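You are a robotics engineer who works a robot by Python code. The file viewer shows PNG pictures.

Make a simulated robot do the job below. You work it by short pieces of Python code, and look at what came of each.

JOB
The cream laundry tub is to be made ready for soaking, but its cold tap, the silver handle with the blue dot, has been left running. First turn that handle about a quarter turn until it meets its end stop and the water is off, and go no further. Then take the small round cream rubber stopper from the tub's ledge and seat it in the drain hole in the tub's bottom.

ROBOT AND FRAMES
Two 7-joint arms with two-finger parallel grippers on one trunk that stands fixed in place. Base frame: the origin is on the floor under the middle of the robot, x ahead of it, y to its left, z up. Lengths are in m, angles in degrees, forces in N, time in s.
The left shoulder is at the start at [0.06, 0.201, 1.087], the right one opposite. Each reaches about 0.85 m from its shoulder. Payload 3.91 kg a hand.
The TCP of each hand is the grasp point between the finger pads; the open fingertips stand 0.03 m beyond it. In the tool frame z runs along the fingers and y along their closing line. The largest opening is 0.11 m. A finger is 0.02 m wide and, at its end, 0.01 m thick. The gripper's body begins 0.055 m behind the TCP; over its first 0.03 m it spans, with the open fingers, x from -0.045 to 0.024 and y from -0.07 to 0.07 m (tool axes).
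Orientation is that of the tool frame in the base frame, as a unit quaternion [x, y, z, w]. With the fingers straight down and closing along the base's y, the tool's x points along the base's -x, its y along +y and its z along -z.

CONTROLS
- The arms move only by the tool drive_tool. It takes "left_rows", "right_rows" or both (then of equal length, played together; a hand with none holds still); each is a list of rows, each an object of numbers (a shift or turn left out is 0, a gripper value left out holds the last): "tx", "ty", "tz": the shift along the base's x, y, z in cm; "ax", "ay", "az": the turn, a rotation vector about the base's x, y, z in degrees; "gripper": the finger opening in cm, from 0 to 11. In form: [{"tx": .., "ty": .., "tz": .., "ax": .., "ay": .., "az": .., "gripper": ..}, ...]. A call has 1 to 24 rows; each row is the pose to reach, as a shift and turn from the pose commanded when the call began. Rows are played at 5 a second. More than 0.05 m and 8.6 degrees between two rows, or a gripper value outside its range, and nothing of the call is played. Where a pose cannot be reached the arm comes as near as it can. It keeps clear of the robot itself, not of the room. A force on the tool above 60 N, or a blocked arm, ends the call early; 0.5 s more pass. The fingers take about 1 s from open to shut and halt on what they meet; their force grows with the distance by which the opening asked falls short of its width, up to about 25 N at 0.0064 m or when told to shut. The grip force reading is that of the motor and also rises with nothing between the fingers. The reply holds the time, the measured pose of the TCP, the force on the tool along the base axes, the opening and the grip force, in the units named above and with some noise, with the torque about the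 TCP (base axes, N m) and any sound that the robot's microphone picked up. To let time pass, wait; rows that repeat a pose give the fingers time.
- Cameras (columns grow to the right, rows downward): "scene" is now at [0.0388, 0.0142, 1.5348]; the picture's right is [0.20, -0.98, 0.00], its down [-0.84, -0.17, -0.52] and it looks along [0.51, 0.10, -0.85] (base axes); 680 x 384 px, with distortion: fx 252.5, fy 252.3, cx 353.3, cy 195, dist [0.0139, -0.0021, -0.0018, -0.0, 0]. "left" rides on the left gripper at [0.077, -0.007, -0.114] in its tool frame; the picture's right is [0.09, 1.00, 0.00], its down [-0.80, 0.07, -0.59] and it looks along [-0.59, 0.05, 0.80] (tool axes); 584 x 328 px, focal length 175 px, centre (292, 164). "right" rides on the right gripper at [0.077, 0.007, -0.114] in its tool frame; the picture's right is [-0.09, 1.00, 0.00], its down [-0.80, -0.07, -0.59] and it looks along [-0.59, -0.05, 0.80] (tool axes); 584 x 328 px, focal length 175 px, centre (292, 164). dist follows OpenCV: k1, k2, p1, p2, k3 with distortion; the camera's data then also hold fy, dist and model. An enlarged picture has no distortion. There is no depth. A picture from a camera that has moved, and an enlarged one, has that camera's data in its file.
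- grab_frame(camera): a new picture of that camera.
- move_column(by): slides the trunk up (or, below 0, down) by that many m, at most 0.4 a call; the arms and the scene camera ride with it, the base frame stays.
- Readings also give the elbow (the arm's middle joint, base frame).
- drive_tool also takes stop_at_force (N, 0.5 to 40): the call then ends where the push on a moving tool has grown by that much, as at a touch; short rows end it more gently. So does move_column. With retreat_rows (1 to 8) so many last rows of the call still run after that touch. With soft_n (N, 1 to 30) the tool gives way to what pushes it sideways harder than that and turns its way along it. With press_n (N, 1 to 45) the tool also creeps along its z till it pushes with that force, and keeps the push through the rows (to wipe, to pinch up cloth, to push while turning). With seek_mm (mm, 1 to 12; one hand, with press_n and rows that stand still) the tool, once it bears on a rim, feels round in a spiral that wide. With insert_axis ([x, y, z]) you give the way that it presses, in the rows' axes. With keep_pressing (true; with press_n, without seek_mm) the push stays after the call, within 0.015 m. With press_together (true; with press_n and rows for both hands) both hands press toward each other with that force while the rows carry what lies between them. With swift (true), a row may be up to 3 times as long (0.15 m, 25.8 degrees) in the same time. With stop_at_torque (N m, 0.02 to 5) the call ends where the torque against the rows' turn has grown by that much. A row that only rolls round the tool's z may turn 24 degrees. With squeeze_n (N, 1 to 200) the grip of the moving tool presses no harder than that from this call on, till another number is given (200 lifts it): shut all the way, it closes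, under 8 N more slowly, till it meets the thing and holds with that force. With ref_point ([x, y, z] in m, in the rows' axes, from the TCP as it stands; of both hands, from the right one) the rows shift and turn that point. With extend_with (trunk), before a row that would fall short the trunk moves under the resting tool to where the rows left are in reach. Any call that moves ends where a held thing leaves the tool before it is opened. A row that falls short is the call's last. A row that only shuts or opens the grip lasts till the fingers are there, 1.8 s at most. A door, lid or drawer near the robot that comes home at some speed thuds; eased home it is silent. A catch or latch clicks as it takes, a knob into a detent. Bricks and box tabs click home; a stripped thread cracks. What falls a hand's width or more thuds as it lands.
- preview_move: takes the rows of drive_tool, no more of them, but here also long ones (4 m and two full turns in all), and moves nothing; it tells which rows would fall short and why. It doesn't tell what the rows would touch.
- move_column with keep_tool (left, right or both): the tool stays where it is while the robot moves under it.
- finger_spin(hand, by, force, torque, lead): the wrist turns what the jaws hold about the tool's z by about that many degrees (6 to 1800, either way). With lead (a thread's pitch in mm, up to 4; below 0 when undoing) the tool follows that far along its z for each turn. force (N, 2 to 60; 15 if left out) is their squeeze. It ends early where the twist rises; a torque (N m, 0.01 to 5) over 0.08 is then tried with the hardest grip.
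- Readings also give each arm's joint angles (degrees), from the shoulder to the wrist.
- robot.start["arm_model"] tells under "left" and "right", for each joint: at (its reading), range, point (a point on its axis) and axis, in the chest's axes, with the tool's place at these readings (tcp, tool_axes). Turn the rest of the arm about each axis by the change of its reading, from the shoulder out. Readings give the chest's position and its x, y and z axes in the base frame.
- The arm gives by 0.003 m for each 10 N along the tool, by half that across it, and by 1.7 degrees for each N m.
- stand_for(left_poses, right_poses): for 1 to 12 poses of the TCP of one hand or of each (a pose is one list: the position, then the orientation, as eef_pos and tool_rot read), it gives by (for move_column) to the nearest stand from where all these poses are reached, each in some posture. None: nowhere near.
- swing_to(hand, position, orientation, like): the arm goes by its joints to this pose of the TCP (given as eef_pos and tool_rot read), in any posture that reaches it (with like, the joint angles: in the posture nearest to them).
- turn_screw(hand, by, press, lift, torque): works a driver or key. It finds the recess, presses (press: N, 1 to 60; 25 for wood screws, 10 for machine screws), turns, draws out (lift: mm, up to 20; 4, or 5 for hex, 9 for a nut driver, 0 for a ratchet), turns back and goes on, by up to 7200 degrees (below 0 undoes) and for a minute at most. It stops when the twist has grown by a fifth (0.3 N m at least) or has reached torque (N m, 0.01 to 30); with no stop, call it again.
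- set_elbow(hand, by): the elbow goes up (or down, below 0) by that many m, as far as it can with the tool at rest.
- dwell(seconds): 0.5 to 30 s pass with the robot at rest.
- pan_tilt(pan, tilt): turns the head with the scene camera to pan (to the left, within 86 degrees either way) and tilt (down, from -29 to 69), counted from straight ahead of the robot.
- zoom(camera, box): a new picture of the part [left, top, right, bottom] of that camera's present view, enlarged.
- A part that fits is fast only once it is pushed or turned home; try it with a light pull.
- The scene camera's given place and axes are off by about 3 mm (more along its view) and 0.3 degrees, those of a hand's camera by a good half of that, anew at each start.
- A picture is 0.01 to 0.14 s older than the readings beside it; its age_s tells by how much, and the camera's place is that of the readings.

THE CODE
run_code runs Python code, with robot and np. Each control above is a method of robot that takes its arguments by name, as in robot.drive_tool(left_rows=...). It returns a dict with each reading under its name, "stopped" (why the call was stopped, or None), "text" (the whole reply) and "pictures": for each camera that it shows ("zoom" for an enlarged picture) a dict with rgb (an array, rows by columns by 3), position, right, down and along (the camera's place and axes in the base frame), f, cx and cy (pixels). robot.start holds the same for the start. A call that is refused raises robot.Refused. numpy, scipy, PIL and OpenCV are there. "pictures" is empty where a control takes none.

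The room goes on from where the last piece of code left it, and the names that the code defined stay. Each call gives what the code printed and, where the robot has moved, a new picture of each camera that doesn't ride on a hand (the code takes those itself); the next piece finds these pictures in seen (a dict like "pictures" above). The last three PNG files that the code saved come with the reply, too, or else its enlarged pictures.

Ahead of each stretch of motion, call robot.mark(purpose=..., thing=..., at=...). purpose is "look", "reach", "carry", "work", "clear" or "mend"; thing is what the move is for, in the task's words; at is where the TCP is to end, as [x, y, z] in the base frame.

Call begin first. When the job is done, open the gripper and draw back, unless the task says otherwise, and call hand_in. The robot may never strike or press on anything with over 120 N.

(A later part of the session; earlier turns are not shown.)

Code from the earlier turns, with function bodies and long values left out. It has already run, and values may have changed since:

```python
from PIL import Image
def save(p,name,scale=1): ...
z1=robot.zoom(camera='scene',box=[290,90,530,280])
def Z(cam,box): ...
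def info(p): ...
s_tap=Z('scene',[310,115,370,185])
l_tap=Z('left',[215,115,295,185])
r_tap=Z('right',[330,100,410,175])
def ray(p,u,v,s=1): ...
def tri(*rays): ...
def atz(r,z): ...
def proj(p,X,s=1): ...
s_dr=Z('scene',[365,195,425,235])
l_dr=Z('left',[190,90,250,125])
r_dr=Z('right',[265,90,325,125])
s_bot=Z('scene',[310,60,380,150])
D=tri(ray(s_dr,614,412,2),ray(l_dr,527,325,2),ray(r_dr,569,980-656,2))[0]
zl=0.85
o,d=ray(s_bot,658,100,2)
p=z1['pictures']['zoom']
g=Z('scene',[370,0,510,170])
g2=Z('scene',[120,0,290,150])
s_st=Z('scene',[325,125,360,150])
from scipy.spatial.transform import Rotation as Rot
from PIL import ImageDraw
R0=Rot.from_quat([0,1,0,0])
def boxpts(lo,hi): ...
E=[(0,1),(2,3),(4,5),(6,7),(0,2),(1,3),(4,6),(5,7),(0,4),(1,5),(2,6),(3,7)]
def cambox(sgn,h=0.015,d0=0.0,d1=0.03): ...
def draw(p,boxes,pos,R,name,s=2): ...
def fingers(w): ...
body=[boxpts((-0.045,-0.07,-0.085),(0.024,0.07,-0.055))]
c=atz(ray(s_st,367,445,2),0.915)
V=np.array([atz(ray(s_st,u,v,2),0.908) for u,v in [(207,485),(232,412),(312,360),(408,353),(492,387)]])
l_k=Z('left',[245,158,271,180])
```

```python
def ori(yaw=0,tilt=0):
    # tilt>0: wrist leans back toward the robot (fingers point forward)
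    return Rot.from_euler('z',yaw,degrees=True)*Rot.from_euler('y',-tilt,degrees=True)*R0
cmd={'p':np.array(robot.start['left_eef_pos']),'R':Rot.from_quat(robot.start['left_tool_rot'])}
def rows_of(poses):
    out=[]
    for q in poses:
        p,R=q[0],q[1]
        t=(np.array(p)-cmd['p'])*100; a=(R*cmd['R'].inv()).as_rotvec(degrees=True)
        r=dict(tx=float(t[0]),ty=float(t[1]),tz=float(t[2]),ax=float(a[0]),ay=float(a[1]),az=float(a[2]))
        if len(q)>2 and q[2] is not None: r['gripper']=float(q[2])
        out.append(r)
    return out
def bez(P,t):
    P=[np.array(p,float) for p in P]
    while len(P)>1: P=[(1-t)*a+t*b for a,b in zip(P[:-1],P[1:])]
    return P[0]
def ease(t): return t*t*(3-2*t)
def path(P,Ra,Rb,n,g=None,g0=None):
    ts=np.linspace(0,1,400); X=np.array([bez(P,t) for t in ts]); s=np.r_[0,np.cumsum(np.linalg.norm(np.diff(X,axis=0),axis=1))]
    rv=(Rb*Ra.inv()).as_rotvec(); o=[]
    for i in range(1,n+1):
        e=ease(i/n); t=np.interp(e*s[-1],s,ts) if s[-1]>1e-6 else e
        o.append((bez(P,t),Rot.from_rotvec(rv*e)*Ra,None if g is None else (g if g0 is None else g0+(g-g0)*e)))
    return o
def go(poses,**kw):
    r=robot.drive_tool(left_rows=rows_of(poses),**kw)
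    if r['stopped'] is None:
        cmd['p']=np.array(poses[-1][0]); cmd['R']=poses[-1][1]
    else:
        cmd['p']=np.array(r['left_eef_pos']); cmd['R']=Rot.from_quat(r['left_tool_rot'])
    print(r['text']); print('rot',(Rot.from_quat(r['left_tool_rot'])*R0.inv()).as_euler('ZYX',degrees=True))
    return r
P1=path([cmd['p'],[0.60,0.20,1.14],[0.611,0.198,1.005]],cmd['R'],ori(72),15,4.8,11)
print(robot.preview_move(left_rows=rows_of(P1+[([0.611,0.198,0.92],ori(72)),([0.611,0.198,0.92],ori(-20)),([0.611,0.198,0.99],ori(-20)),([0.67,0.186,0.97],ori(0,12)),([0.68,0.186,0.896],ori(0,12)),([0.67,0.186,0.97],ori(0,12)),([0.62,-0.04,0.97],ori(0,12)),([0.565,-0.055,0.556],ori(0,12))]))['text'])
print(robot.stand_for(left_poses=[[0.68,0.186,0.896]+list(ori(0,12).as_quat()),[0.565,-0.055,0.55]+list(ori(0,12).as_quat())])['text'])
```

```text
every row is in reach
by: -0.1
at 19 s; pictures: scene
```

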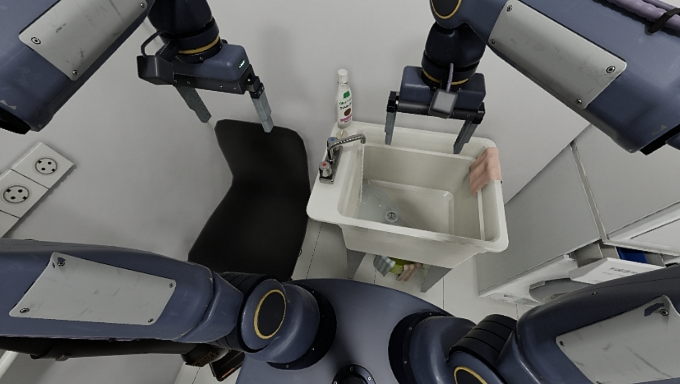

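```python
robot.mark(purpose='reach',thing='cold tap handle with the blue dot',at=[0.611,0.198,0.92])
r=go(P1)
f1=robot.grab_frame(camera='left')['pictures']['left']; save(f1,'a.png',2)
print(proj(f1,[0.611,0.198,0.915]),proj(f1,[0.687,0.186,0.87]))
u,v=proj(f1,[0.625,0.198,0.90])
k1=Z('left',[int(u-80),int(v-45),int(u+80),int(v+45)]); save(k1,'b.png',2)
s1=Z('scene',[290,60,400,190]); save(s1,'c.png',2)
```

```text
time: 22.9
left_eef_pos: [0.6108, 0.1977, 1.0062]
left_tool_rot: [-0.589, 0.808, 0.002, -0.001]
left_contact_force: [0.8, 0.7, 0.2]
left_moment: [-0.03, 0.0, 0.01]
left_grip_width: 0.048
left_grip_force: 0.1
left_joint angles: [-5.6, 49.2, -1.3, 60.4, -20.0, 73.1, 83.2]
left_elbow: [0.3145, 0.2541, 1.3029]
right_eef_pos: [0.3748, -0.0474, 1.2197]
right_tool_rot: [0.0, 1.0, 0.0, 0.0]
right_contact_force: [0.3, 0.3, 0.0]
right_moment: [-0.01, -0.01, 0.01]
right_grip_width: 0.1099
right_grip_force: 0.1
right_joint angles: [-40.7, 17.1, -1.1, 83.4, -15.0, 92.5, 40.7]
right_elbow: [0.136, -0.2529, 1.4117]
left joints allow a turn about the tool's z of: [270.0, -120.0]
trunk travel left (down, up): [-0.531, 0.059]
chest position: [0.0023, -0.0004, 1.0874]
chest axes: [[1.0, 0.0, -0.0021], [0.0, 1.0, -0.0002], [0.0021, 0.0002, 1.0]]
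head pan, tilt: [11.3, 58.4]
rot [72.181  -0.0424  0.2527]
[291.3435 114.6964] [237.9025 106.6283]
at 24 s; pictures: scene, a.png, b.png, c.png
```

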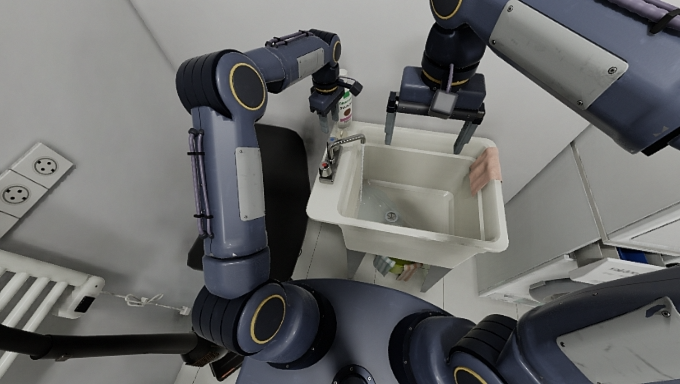

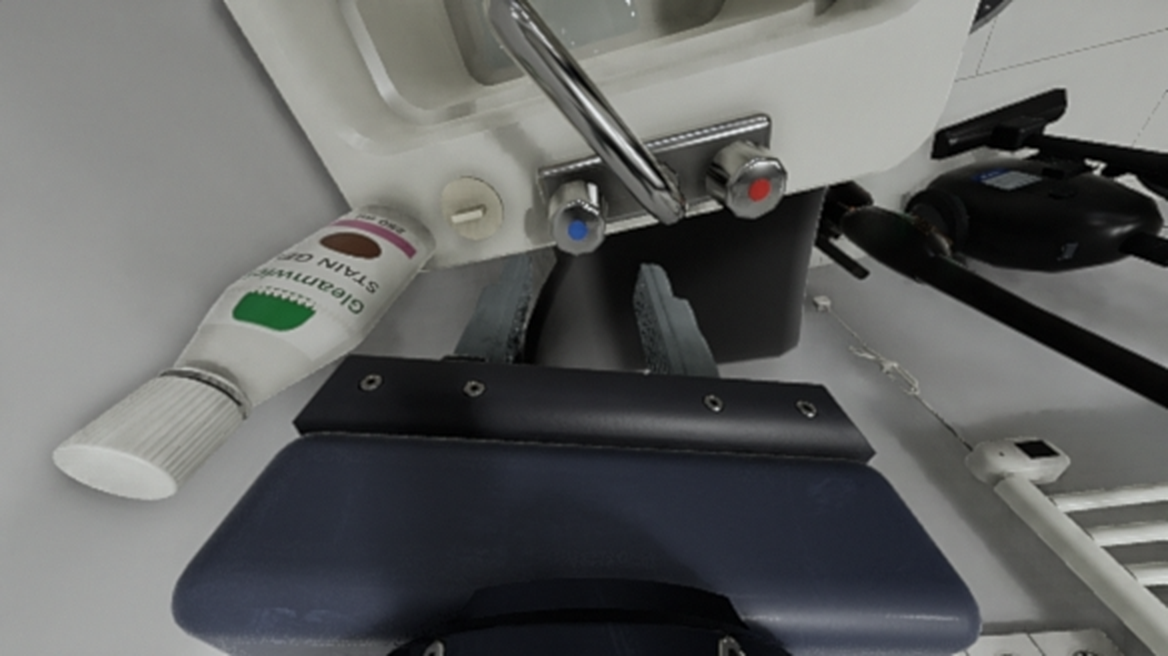

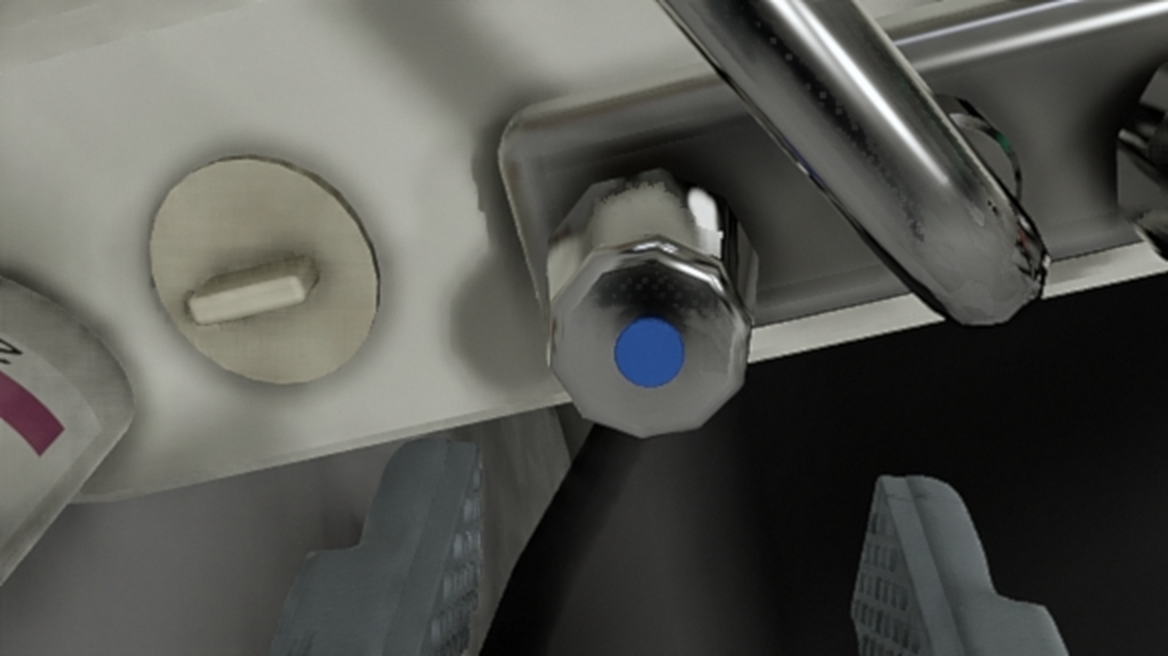

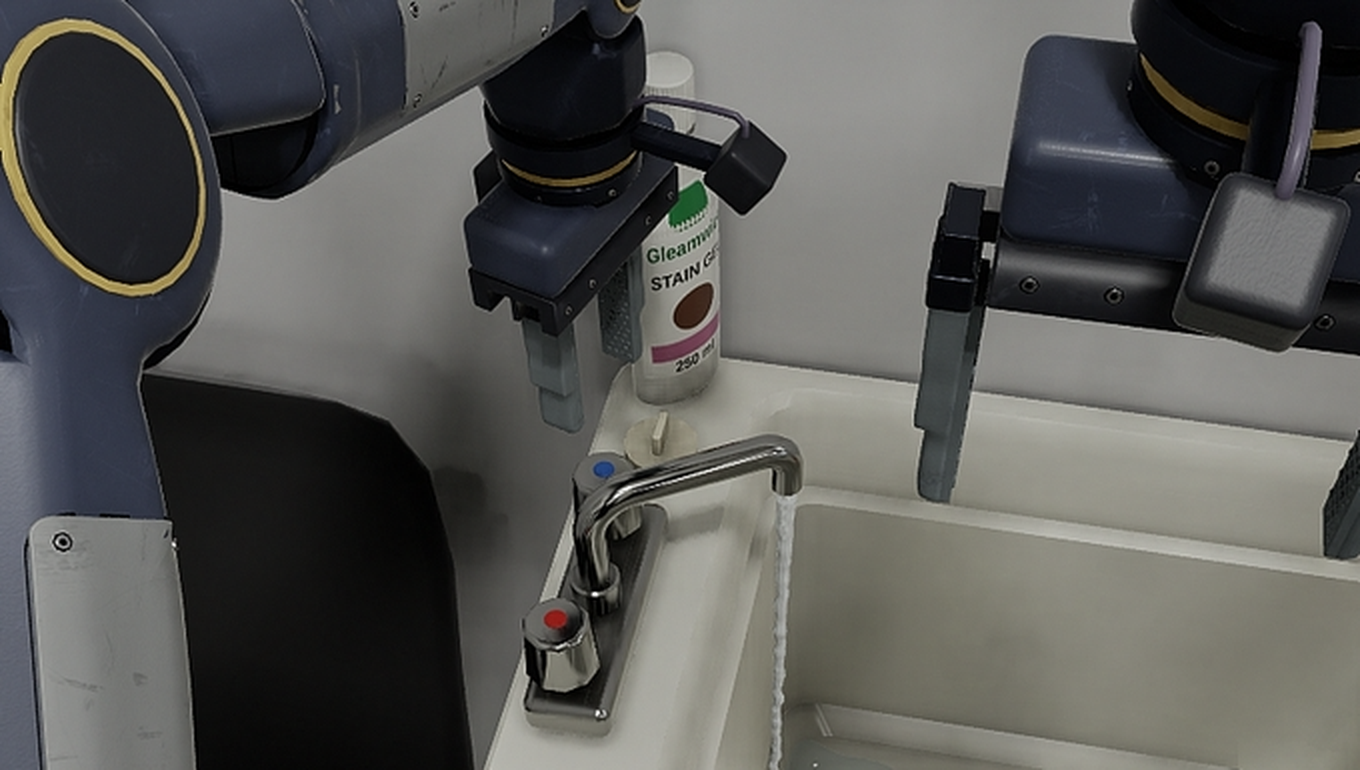

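```python
print('blue',tri(ray(s_tap,596,267,2),ray(l_tap,601,495,2),ray(k1,650,352,2),ray(k1,650,352,2),ray(k1,650,352,2)))
for z in (0.909,0.912,0.915): print(atz(ray(k1,650,352,2),z),atz(ray(f1,759,189,2),z))
print('red',tri(ray(s_tap,506,544,2),ray(l_tap,591,213,2),ray(r_tap,771,214,2),ray(f1,759,189,2),ray(f1,759,189,2)))
print('disc',tri(ray(s_tap,701,217,2),ray(l_tap,598,562,2),ray(k1,263,271,2),ray(k1,263,271,2),ray(k1,263,271,2)))
print('tab near',tri(ray(s_tap,693,209,2),ray(l_tap,591,568,2),*[ray(k1,299,289,2)]*3))
print('tab far',tri(ray(s_tap,707,163,2),ray(l_tap,591,611,2),*[ray(k1,194,311,2)]*3))
print('cap',tri(ray(s_bot,658,100,2),ray(f1,113,473,2)))
for uv in [(660,0),(800,170),(900,283),(860,0),(960,125)]: print('spout edge',atz(ray(k1,*uv,2),0.941))
for uv in [(133,400),(110,345),(50,295),(0,275)]: print('bottle base',atz(ray(k1,*uv,2),0.846))
for uv in [(385,207),(355,210)]: print('bottle base',atz(ray(f1,*uv,2),0.846))
for uv in [(548,320),(553,372),(585,418),(642,436),(705,423),(745,378),(754,320)]: print('knob',atz(ray(k1,*uv,2),0.905))
draw(k1,fingers(0.048),np.array(r['left_eef_pos']),Rot.from_quat(r['left_tool_rot']),'a.png')
draw(s1,fingers(0.048)+body+[cambox(1,0.0125,0,0.025)],np.array(r['left_eef_pos']),Rot.from_quat(r['left_tool_rot']),'b.png')
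```

```text
blue (array([0.614 , 0.1986, 0.9132]), [0.0018, 0.0016, 0.0003, 0.0003, 0.0003])
[0.6148 0.2003 0.909 ] [0.5065 0.1991 0.909 ]
[0.6144 0.1992 0.912 ] [0.5077 0.198  0.912 ]
[0.6141 0.198  0.915 ] [0.5089 0.1969 0.915 ]
red (array([0.5069, 0.1984, 0.9107]), [0.0019, 0.0022, 0.0011, 0.0003, 0.0003])
disc (array([0.6931, 0.1854, 0.8573]), [0.002, 0.0011, 0.0004, 0.0004, 0.0004])
tab near (array([0.6816, 0.1859, 0.8735]), [0.0013, 0.0011, 0.0003, 0.0003, 0.0003])
tab far (array([0.7031, 0.1854, 0.8738]), [0.0019, 0.0013, 0.0003, 0.0003, 0.0003])
cap (array([0.7704, 0.194 , 1.0546]), [0.0015, 0.0015])
spout edge [0.5998 0.1448 0.941 ]
spout edge [0.5861 0.1685 0.941 ]
spout edge [0.5749 0.1865 0.941 ]
spout edge [0.5756 0.1504 0.941 ]
spout edge [0.5648 0.1676 0.941 ]
bottle base [0.7384 0.2084 0.846 ]
bottle base [0.7374 0.1954 0.846 ]
bottle base [0.7447 0.1823 0.846 ]
bottle base [0.753  0.1761 0.846 ]
bottle base [0.763  0.1715 0.846 ]
bottle base [0.7872 0.1683 0.846 ]
knob [0.6309 0.1923 0.905 ]
knob [0.6327 0.2015 0.905 ]
knob [0.6294 0.2111 0.905 ]
knob [0.6202 0.2167 0.905 ]
knob [0.6086 0.2168 0.905 ]
knob [0.5999 0.2101 0.905 ]
knob [0.5964 0.2002 0.905 ]
at 24 s; pictures: a.png, b.png
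```

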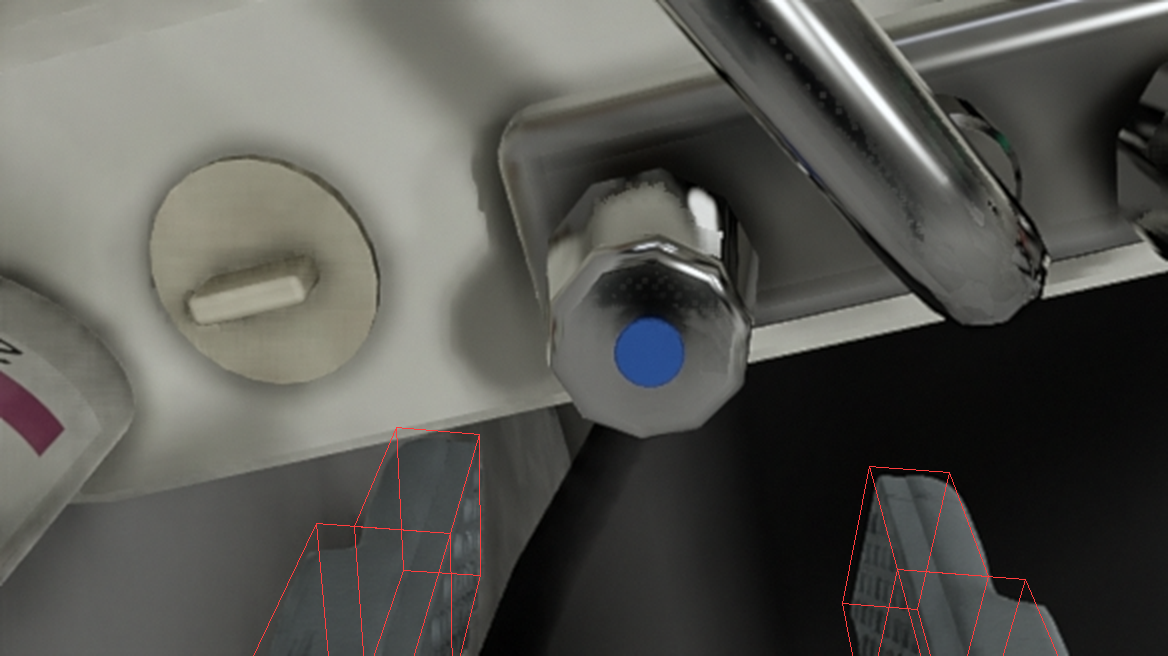

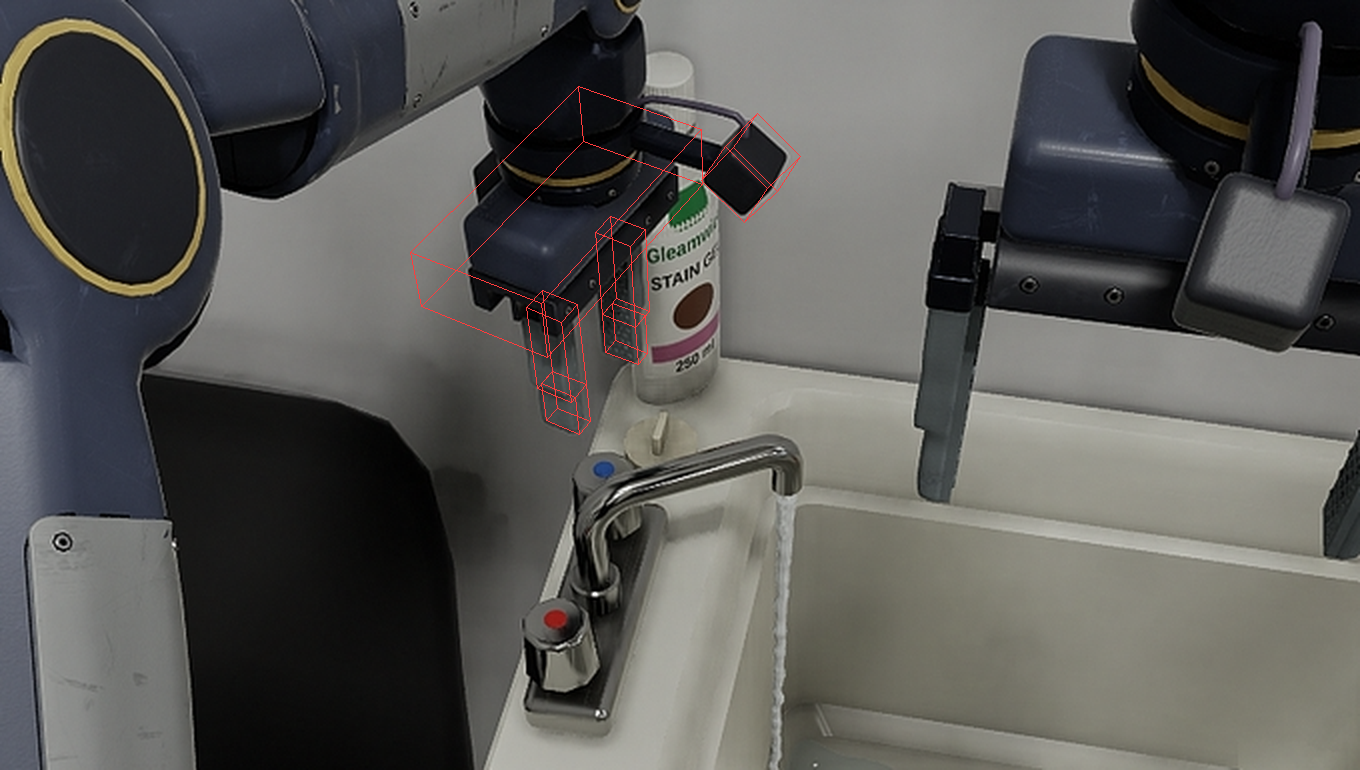

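```python
K=np.array([0.6145,0.199,0.914])
robot.mark(purpose='reach',thing='cold tap handle with the blue dot',at=list(map(float,K)))
P=path([cmd['p'],[K[0],K[1],0.985],[K[0],K[1],0.97],K],cmd['R'],ori(72),8,4.8)
r=go(P)
k2=Z('left',[200,90,390,190]); save(k2,'a.png',2)
if r['stopped'] is None and np.linalg.norm(r['left_contact_force'])<3:
    r=go([(K,ori(72),0)])
    k3=Z('left',[200,90,390,190]); save(k3,'b.png',2)
    s2=Z('scene',[300,100,390,190]); save(s2,'c.png',2)
```

```text
time: 25.7
left_eef_pos: [0.6125, 0.1986, 0.9128]
left_tool_rot: [-0.589, 0.808, 0.003, -0.001]
left_contact_force: [-0.1, 0.1, 0.8]
left_moment: [0.02, 0.01, 0.0]
left_grip_width: 0.048
left_grip_force: 0.1
left_joint angles: [-2.2, 56.5, -1.1, 63.6, -21.9, 62.2, 84.4]
left_elbow: [0.3427, 0.2545, 1.2647]
right_eef_pos: [0.3748, -0.0474, 1.2197]
right_tool_rot: [0.0, 1.0, 0.0, 0.0]
right_contact_force: [0.6, 0.5, 0.3]
right_moment: [-0.05, 0.01, 0.02]
right_grip_width: 0.1099
right_grip_force: 0.1
right_joint angles: [-40.7, 17.1, -1.1, 83.5, -15.0, 92.4, 40.7]
right_elbow: [0.136, -0.2529, 1.4117]
left joints allow a turn about the tool's z of: [270.0, -120.0]
trunk travel left (down, up): [-0.531, 0.059]
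chest position: [0.0024, -0.0004, 1.0878]
chest axes: [[1.0, 0.0, -0.0022], [0.0, 1.0, -0.0002], [0.0022, 0.0002, 1.0]]
head pan, tilt: [11.3, 58.4]
rot [72.1808 -0.1099  0.3453]
time: 27.3
left_eef_pos: [0.6131, 0.1976, 0.9133]
left_tool_rot: [-0.589, 0.808, 0.0, 0.0]
left_contact_force: [3.6, -2.2, 0.1]
left_mean force: [1.72, -0.66, 0.06]
left_moment: [0.01, 0.02, -0.01]
left_grip_width: 0.0399
left_grip_force: 25.0
left_joint angles: [-2.1, 56.4, -1.1, 64.0, -21.9, 61.8, 84.4]
left_elbow: [0.3424, 0.2571, 1.2665]
right_eef_pos: [0.375, -0.0476, 1.2196]
right_tool_rot: [0.0, 1.0, 0.0, 0.0]
right_contact_force: [0.8, -0.2, 0.6]
right_mean force: [0.31, 0.05, 0.01]
right_moment: [0.01, -0.01, 0.03]
right_grip_width: 0.1099
right_grip_force: 0.0
right_joint angles: [-40.7, 17.1, -1.1, 83.6, -15.0, 92.4, 40.8]
right_elbow: [0.136, -0.2529, 1.4117]
left joints allow a turn about the tool's z of: [270.0, -120.0]
trunk travel left (down, up): [-0.531, 0.059]
chest position: [0.0028, -0.0006, 1.0878]
chest axes: [[1.0, -0.0001, -0.0026], [0.0001, 1.0, -0.0001], [0.0026, 0.0001, 1.0]]
head pan, tilt: [11.3, 58.4]
rot [72.1811  0.      0.    ]
at 28 s; pictures: scene, a.png, b.png, c.png
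```

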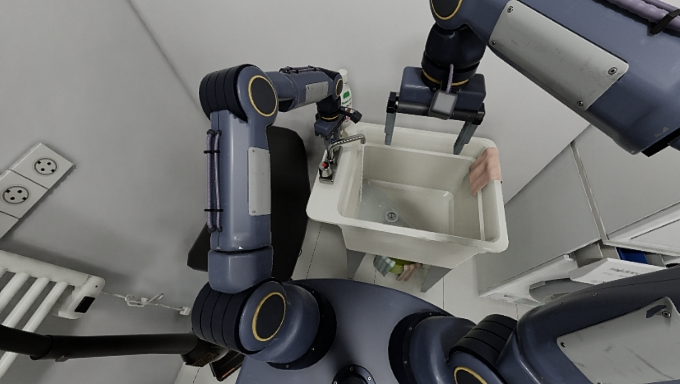

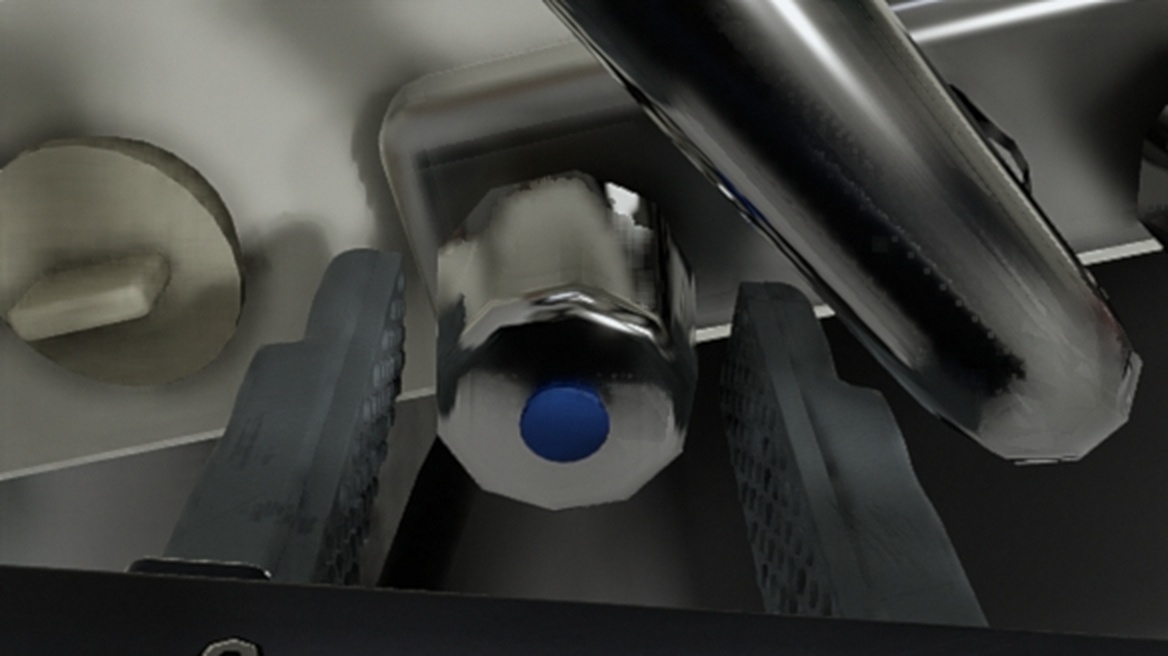

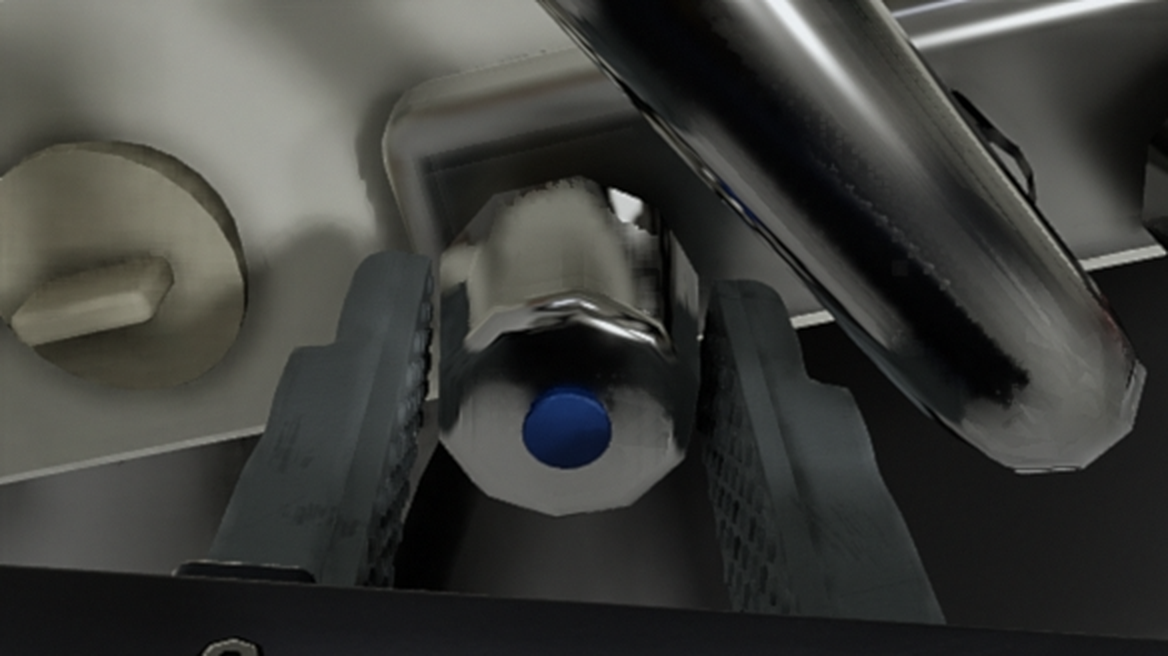

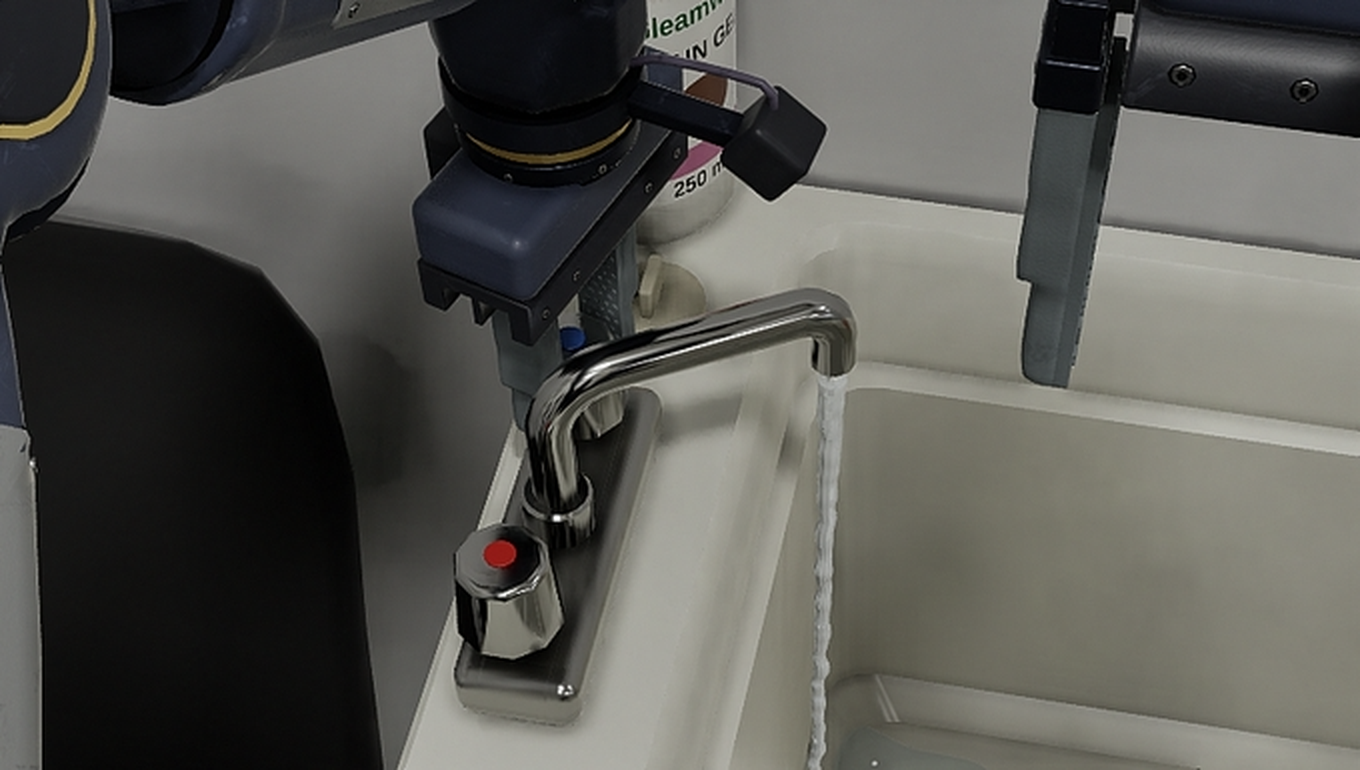

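```python
print(tri(ray(k3,567,429,2),ray(k1,650,352,2),ray(l_tap,601,495,2)), atz(ray(k3,567,429,2),0.9125))
robot.mark(purpose='work',thing='cold tap handle with the blue dot',at=list(map(float,K)))
angs=[2,4,7,11,16,22,29,36,43,50,57,63,68,72]
r=go([(K,ori(72-a),None) for a in angs],stop_at_torque=0.4)
k4=Z('left',[200,90,390,190]); save(k4,'b.png',2)
s3=Z('scene',[300,100,390,190]); save(s3,'c.png',2)
```

```text
(array([0.614 , 0.1976, 0.9144]), [0.0004, 0.0007, 0.0003]) [0.6141 0.1984 0.9125]
time: 31.8
left_eef_pos: [0.6139, 0.1985, 0.9138]
left_tool_rot: [0.0, 1.0, -0.001, -0.001]
left_contact_force: [-0.5, -0.5, -2.6]
left_moment: [0.03, -0.01, 0.02]
left_grip_width: 0.0399
left_grip_force: 25.2
left_joint angles: [5.0, 57.0, 13.0, 64.0, -34.6, 64.9, 18.6]
left_elbow: [0.3408, 0.288, 1.2528]
right_eef_pos: [0.375, -0.0473, 1.2196]
right_tool_rot: [0.0, 1.0, 0.0, 0.0]
right_contact_force: [0.5, -0.3, -0.7]
right_moment: [-0.04, 0.02, 0.01]
right_grip_width: 0.1099
right_grip_force: 0.0
right_joint angles: [-40.7, 17.1, -1.1, 83.6, -15.0, 92.3, 40.7]
right_elbow: [0.1317, -0.2512, 1.4135]
left joints allow a turn about the tool's z of: [200.0, -190.0]
trunk travel left (down, up): [-0.531, 0.059]
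chest position: [0.0027, 0.0002, 1.0878]
chest axes: [[1.0, 0.0, -0.0025], [0.0, 1.0, -0.0004], [0.0025, 0.0004, 1.0]]
head pan, tilt: [11.3, 58.4]
rot [-0.0001  0.1146 -0.1146]
at 32 s; pictures: scene, b.png, c.png
```

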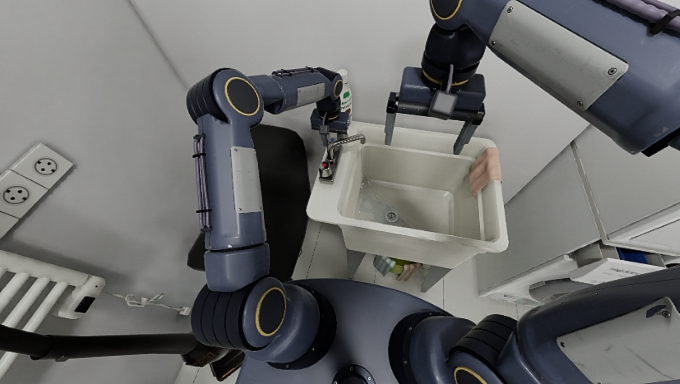

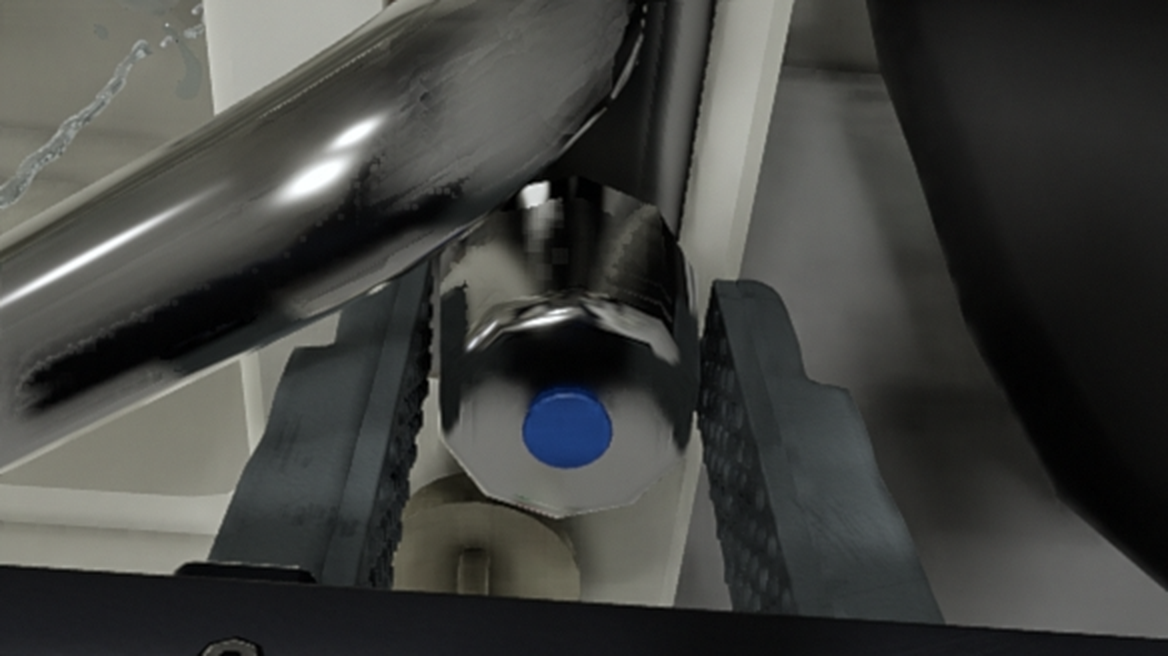

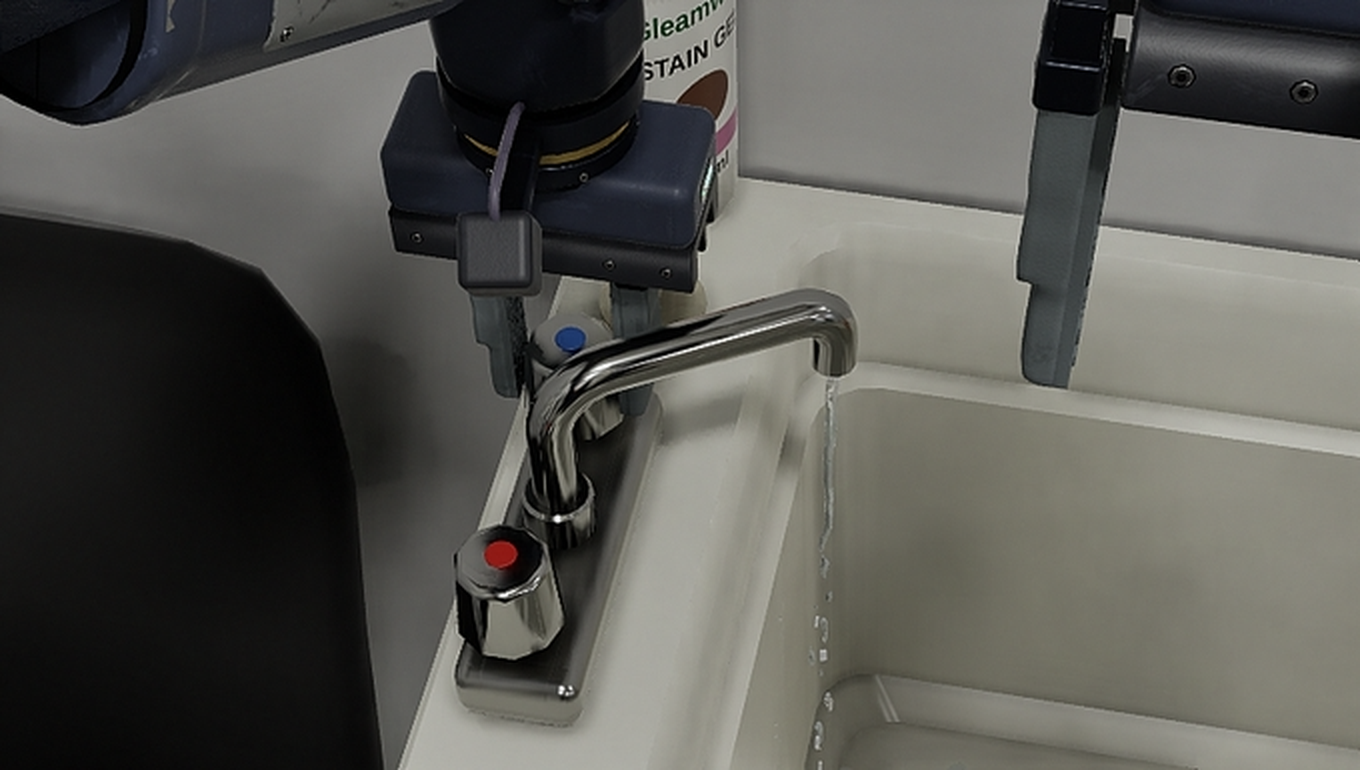

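```python
angs=[2,4.5,7,9.5,12,14,15.5,16.7,17.7,18.6,19.4,20.2,21,21.8,22.6]
r=go([(K,ori(-a),None) for a in angs],stop_at_torque=0.2)
print(r['stopped'])
k5=Z('left',[200,90,390,190]); save(k5,'b.png',2)
s4=Z('scene',[300,100,390,190]); save(s4,'c.png',2)
f2=robot.grab_frame(camera='left')['pictures']['left']; save(f2,'a.png',2)
```

```text
time: 37.5
left_eef_pos: [0.6141, 0.1988, 0.914]
left_tool_rot: [0.159, 0.987, 0.001, -0.003]
left_contact_force: [-1.0, -0.2, 0.2]
left_moment: [0.03, 0.01, -0.04]
left_grip_width: 0.0399
left_grip_force: 25.4
left_joint angles: [6.4, 57.5, 15.8, 63.5, -37.0, 66.1, 1.4]
left_elbow: [0.3437, 0.2931, 1.2457]
right_eef_pos: [0.3747, -0.0473, 1.2196]
right_tool_rot: [0.0, 1.0, 0.0, 0.0]
right_contact_force: [0.1, 0.3, -0.2]
right_moment: [-0.01, 0.0, -0.02]
right_grip_width: 0.1099
right_grip_force: 0.1
right_joint angles: [-40.7, 17.1, -1.1, 83.7, -15.0, 92.3, 40.7]
right_elbow: [0.1317, -0.2512, 1.4135]
left joints allow a turn about the tool's z of: [180.0, -210.0]
trunk travel left (down, up): [-0.532, 0.058]
chest position: [0.0024, 0.0001, 1.0879]
chest axes: [[1.0, 0.0, -0.0021], [0.0, 1.0, -0.0003], [0.0021, 0.0003, 1.0]]
head pan, tilt: [11.3, 58.4]
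stopped in row 12 (left hand): the torque grew by the amount asked; the commanded pose is now the measured one
rot [-18.3026   0.3577   0.0585]
stopped in row 12 (left hand): the torque grew by the amount asked; the commanded pose is now the measured one
at 38 s; pictures: scene, b.png, c.png, a.png
```

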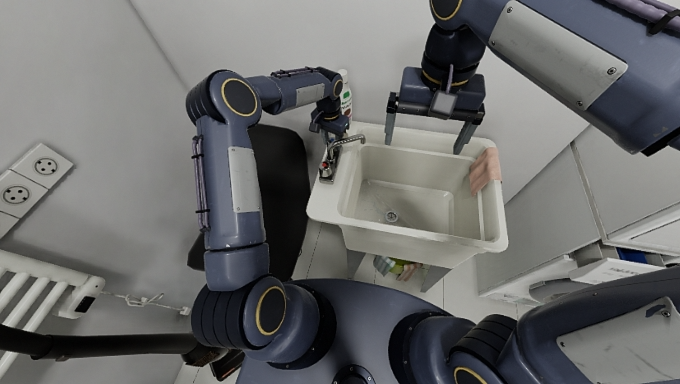

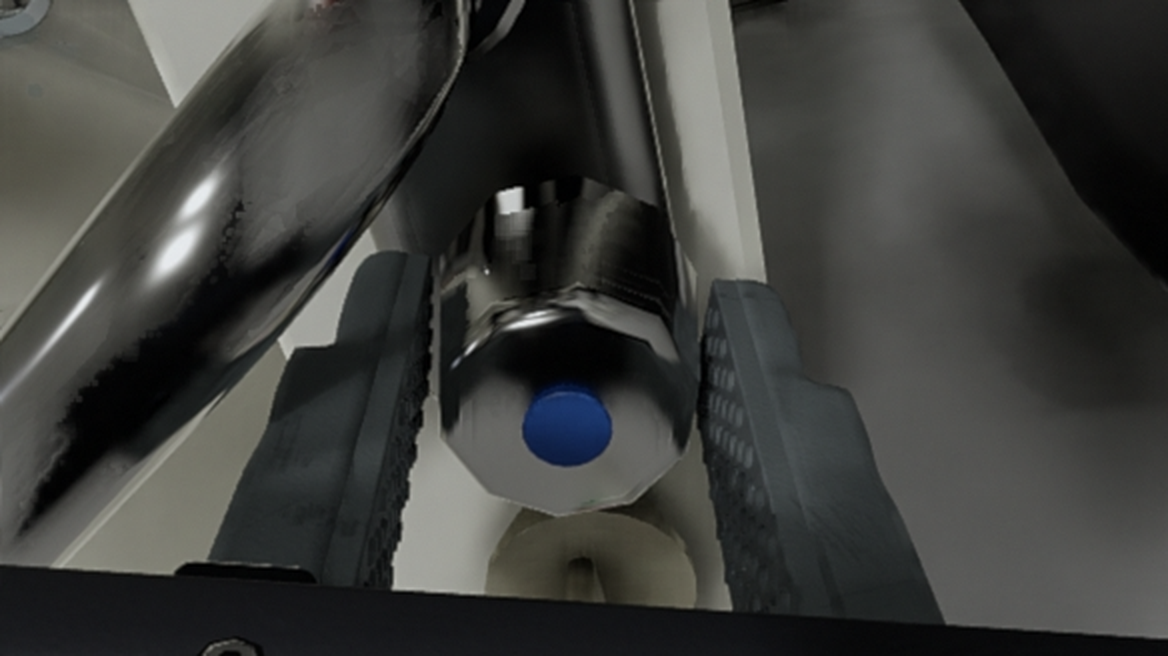

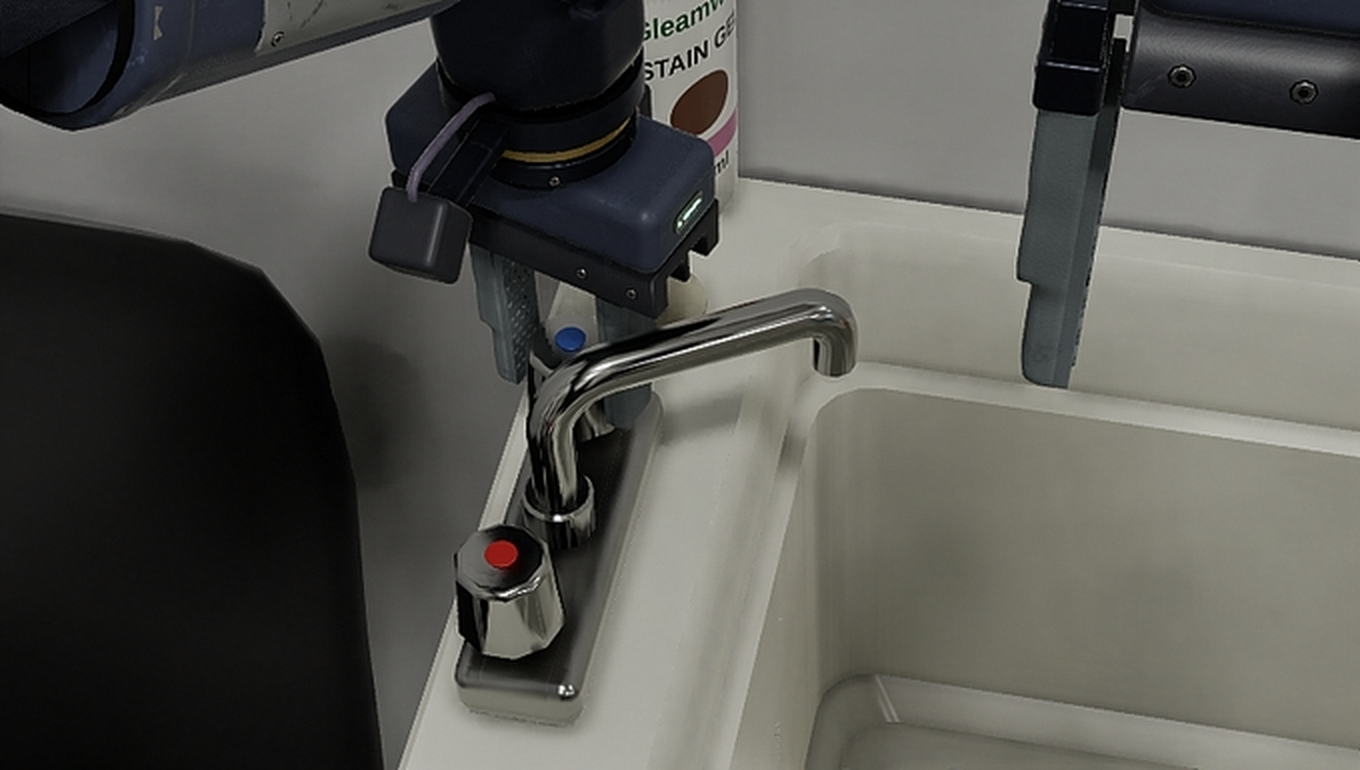

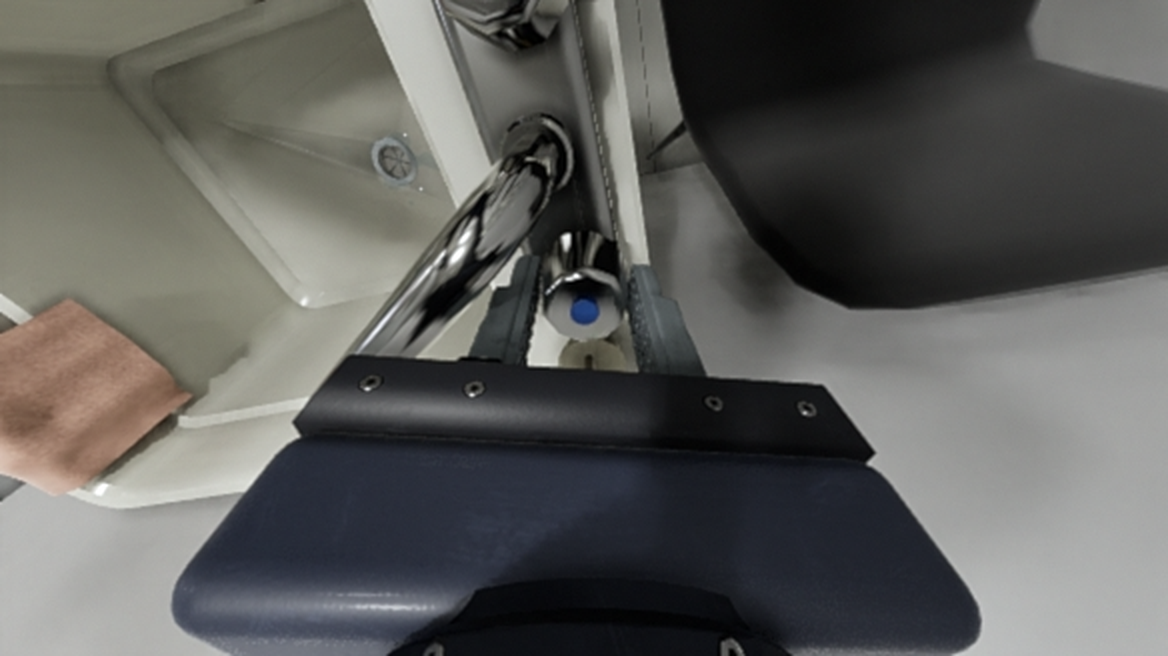

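```python
print('tab near',tri(ray(k1,299,289,2),ray(k3,146,305,2),ray(l_tap,591,568,2),ray(s_tap,693,209,2)))
print('tab far',tri(ray(k1,194,311,2),ray(k3,17,330,2),ray(l_tap,591,611,2),ray(s_tap,707,163,2)))
l_dr2=Z('left',[172,64,222,96])
robot.mark(purpose='clear',thing='cold tap handle with the blue dot',at=[0.615,0.199,0.955])
p0=cmd['p'].copy(); Ra=cmd['R']
r=robot.drive_tool(left_rows=[dict(gripper=4.6)]); print(r['left_grip_width'],r['left_contact_force'],r['stopped'])
assert r['left_grip_width']>0.044 and np.linalg.norm(r['left_contact_force'])<3
Rb=ori(0,12); rv=(Rb*Ra.inv()).as_rotvec()
Ri=lambda e: Rot.from_rotvec(rv*e)*Ra
P=[(p0+[0,0,0.005],Ra,4.6),(p0+[0.0005,0,0.017],Ra,4.6),(p0+[0.0015,0,0.031],Ra,4.6),([0.621,0.198,0.957],Ri(0.05),4.6),
   ([0.633,0.196,0.964],Ri(0.25),4.0),([0.648,0.192,0.964],Ri(0.5),3.4),([0.662,0.189,0.959],Ri(0.75),2.8),([0.673,0.1865,0.949],Ri(0.92),2.4),([0.679,0.1855,0.937],Rb,2.4),([0.682,0.1855,0.928],Rb,2.4),([0.683,0.1855,0.924],Rb,2.4)]
robot.mark(purpose='reach',thing='cream rubber stopper',at=[0.6877,0.1855,0.891])
r=go(P)
t1=Z('left',[230,95,360,175]); save(t1,'a.png',2)
s5=Z('scene',[300,90,390,180]); save(s5,'b.png',2)
save(l_dr2,'c.png',2)
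```

```text
tab near (array([0.681 , 0.1857, 0.8738]), [0.0007, 0.0003, 0.0009, 0.0012])
tab far (array([0.7028, 0.1853, 0.874 ]), [0.0005, 0.0005, 0.0011, 0.0019])
0.0455 [0.0, -0.3, 0.0] None
time: 44.9
left_eef_pos: [0.6803, 0.1852, 0.9231]
left_tool_rot: [-0.003, 0.994, 0.0, 0.107]
left_contact_force: [0.0, 0.7, 0.2]
left_moment: [0.0, 0.01, 0.02]
left_grip_width: 0.0237
left_grip_force: 0.0
left_joint angles: [2.0, 61.3, 11.1, 55.0, -36.5, 57.1, 18.9]
left_elbow: [0.3548, 0.2641, 1.238]
right_eef_pos: [0.3749, -0.0474, 1.2196]
right_tool_rot: [0.0, 1.0, 0.0, 0.0]
right_contact_force: [0.5, 0.6, -0.2]
right_moment: [0.01, -0.01, -0.02]
right_grip_width: 0.1099
right_grip_force: 0.2
right_joint angles: [-40.7, 17.1, -1.1, 83.6, -15.0, 92.3, 40.7]
right_elbow: [0.1317, -0.2512, 1.4135]
left joints allow a turn about the tool's z of: [200.0, -180.0]
trunk travel left (down, up): [-0.532, 0.058]
chest position: [0.0026, 0.0001, 1.0878]
chest axes: [[1.0, 0.0, -0.0023], [0.0, 1.0, -0.0003], [0.0023, 0.0003, 1.0]]
head pan, tilt: [11.3, 58.4]
rot [  0.3499 -12.2879  -0.0377]
at 45 s; pictures: scene, a.png, b.png, c.png
```

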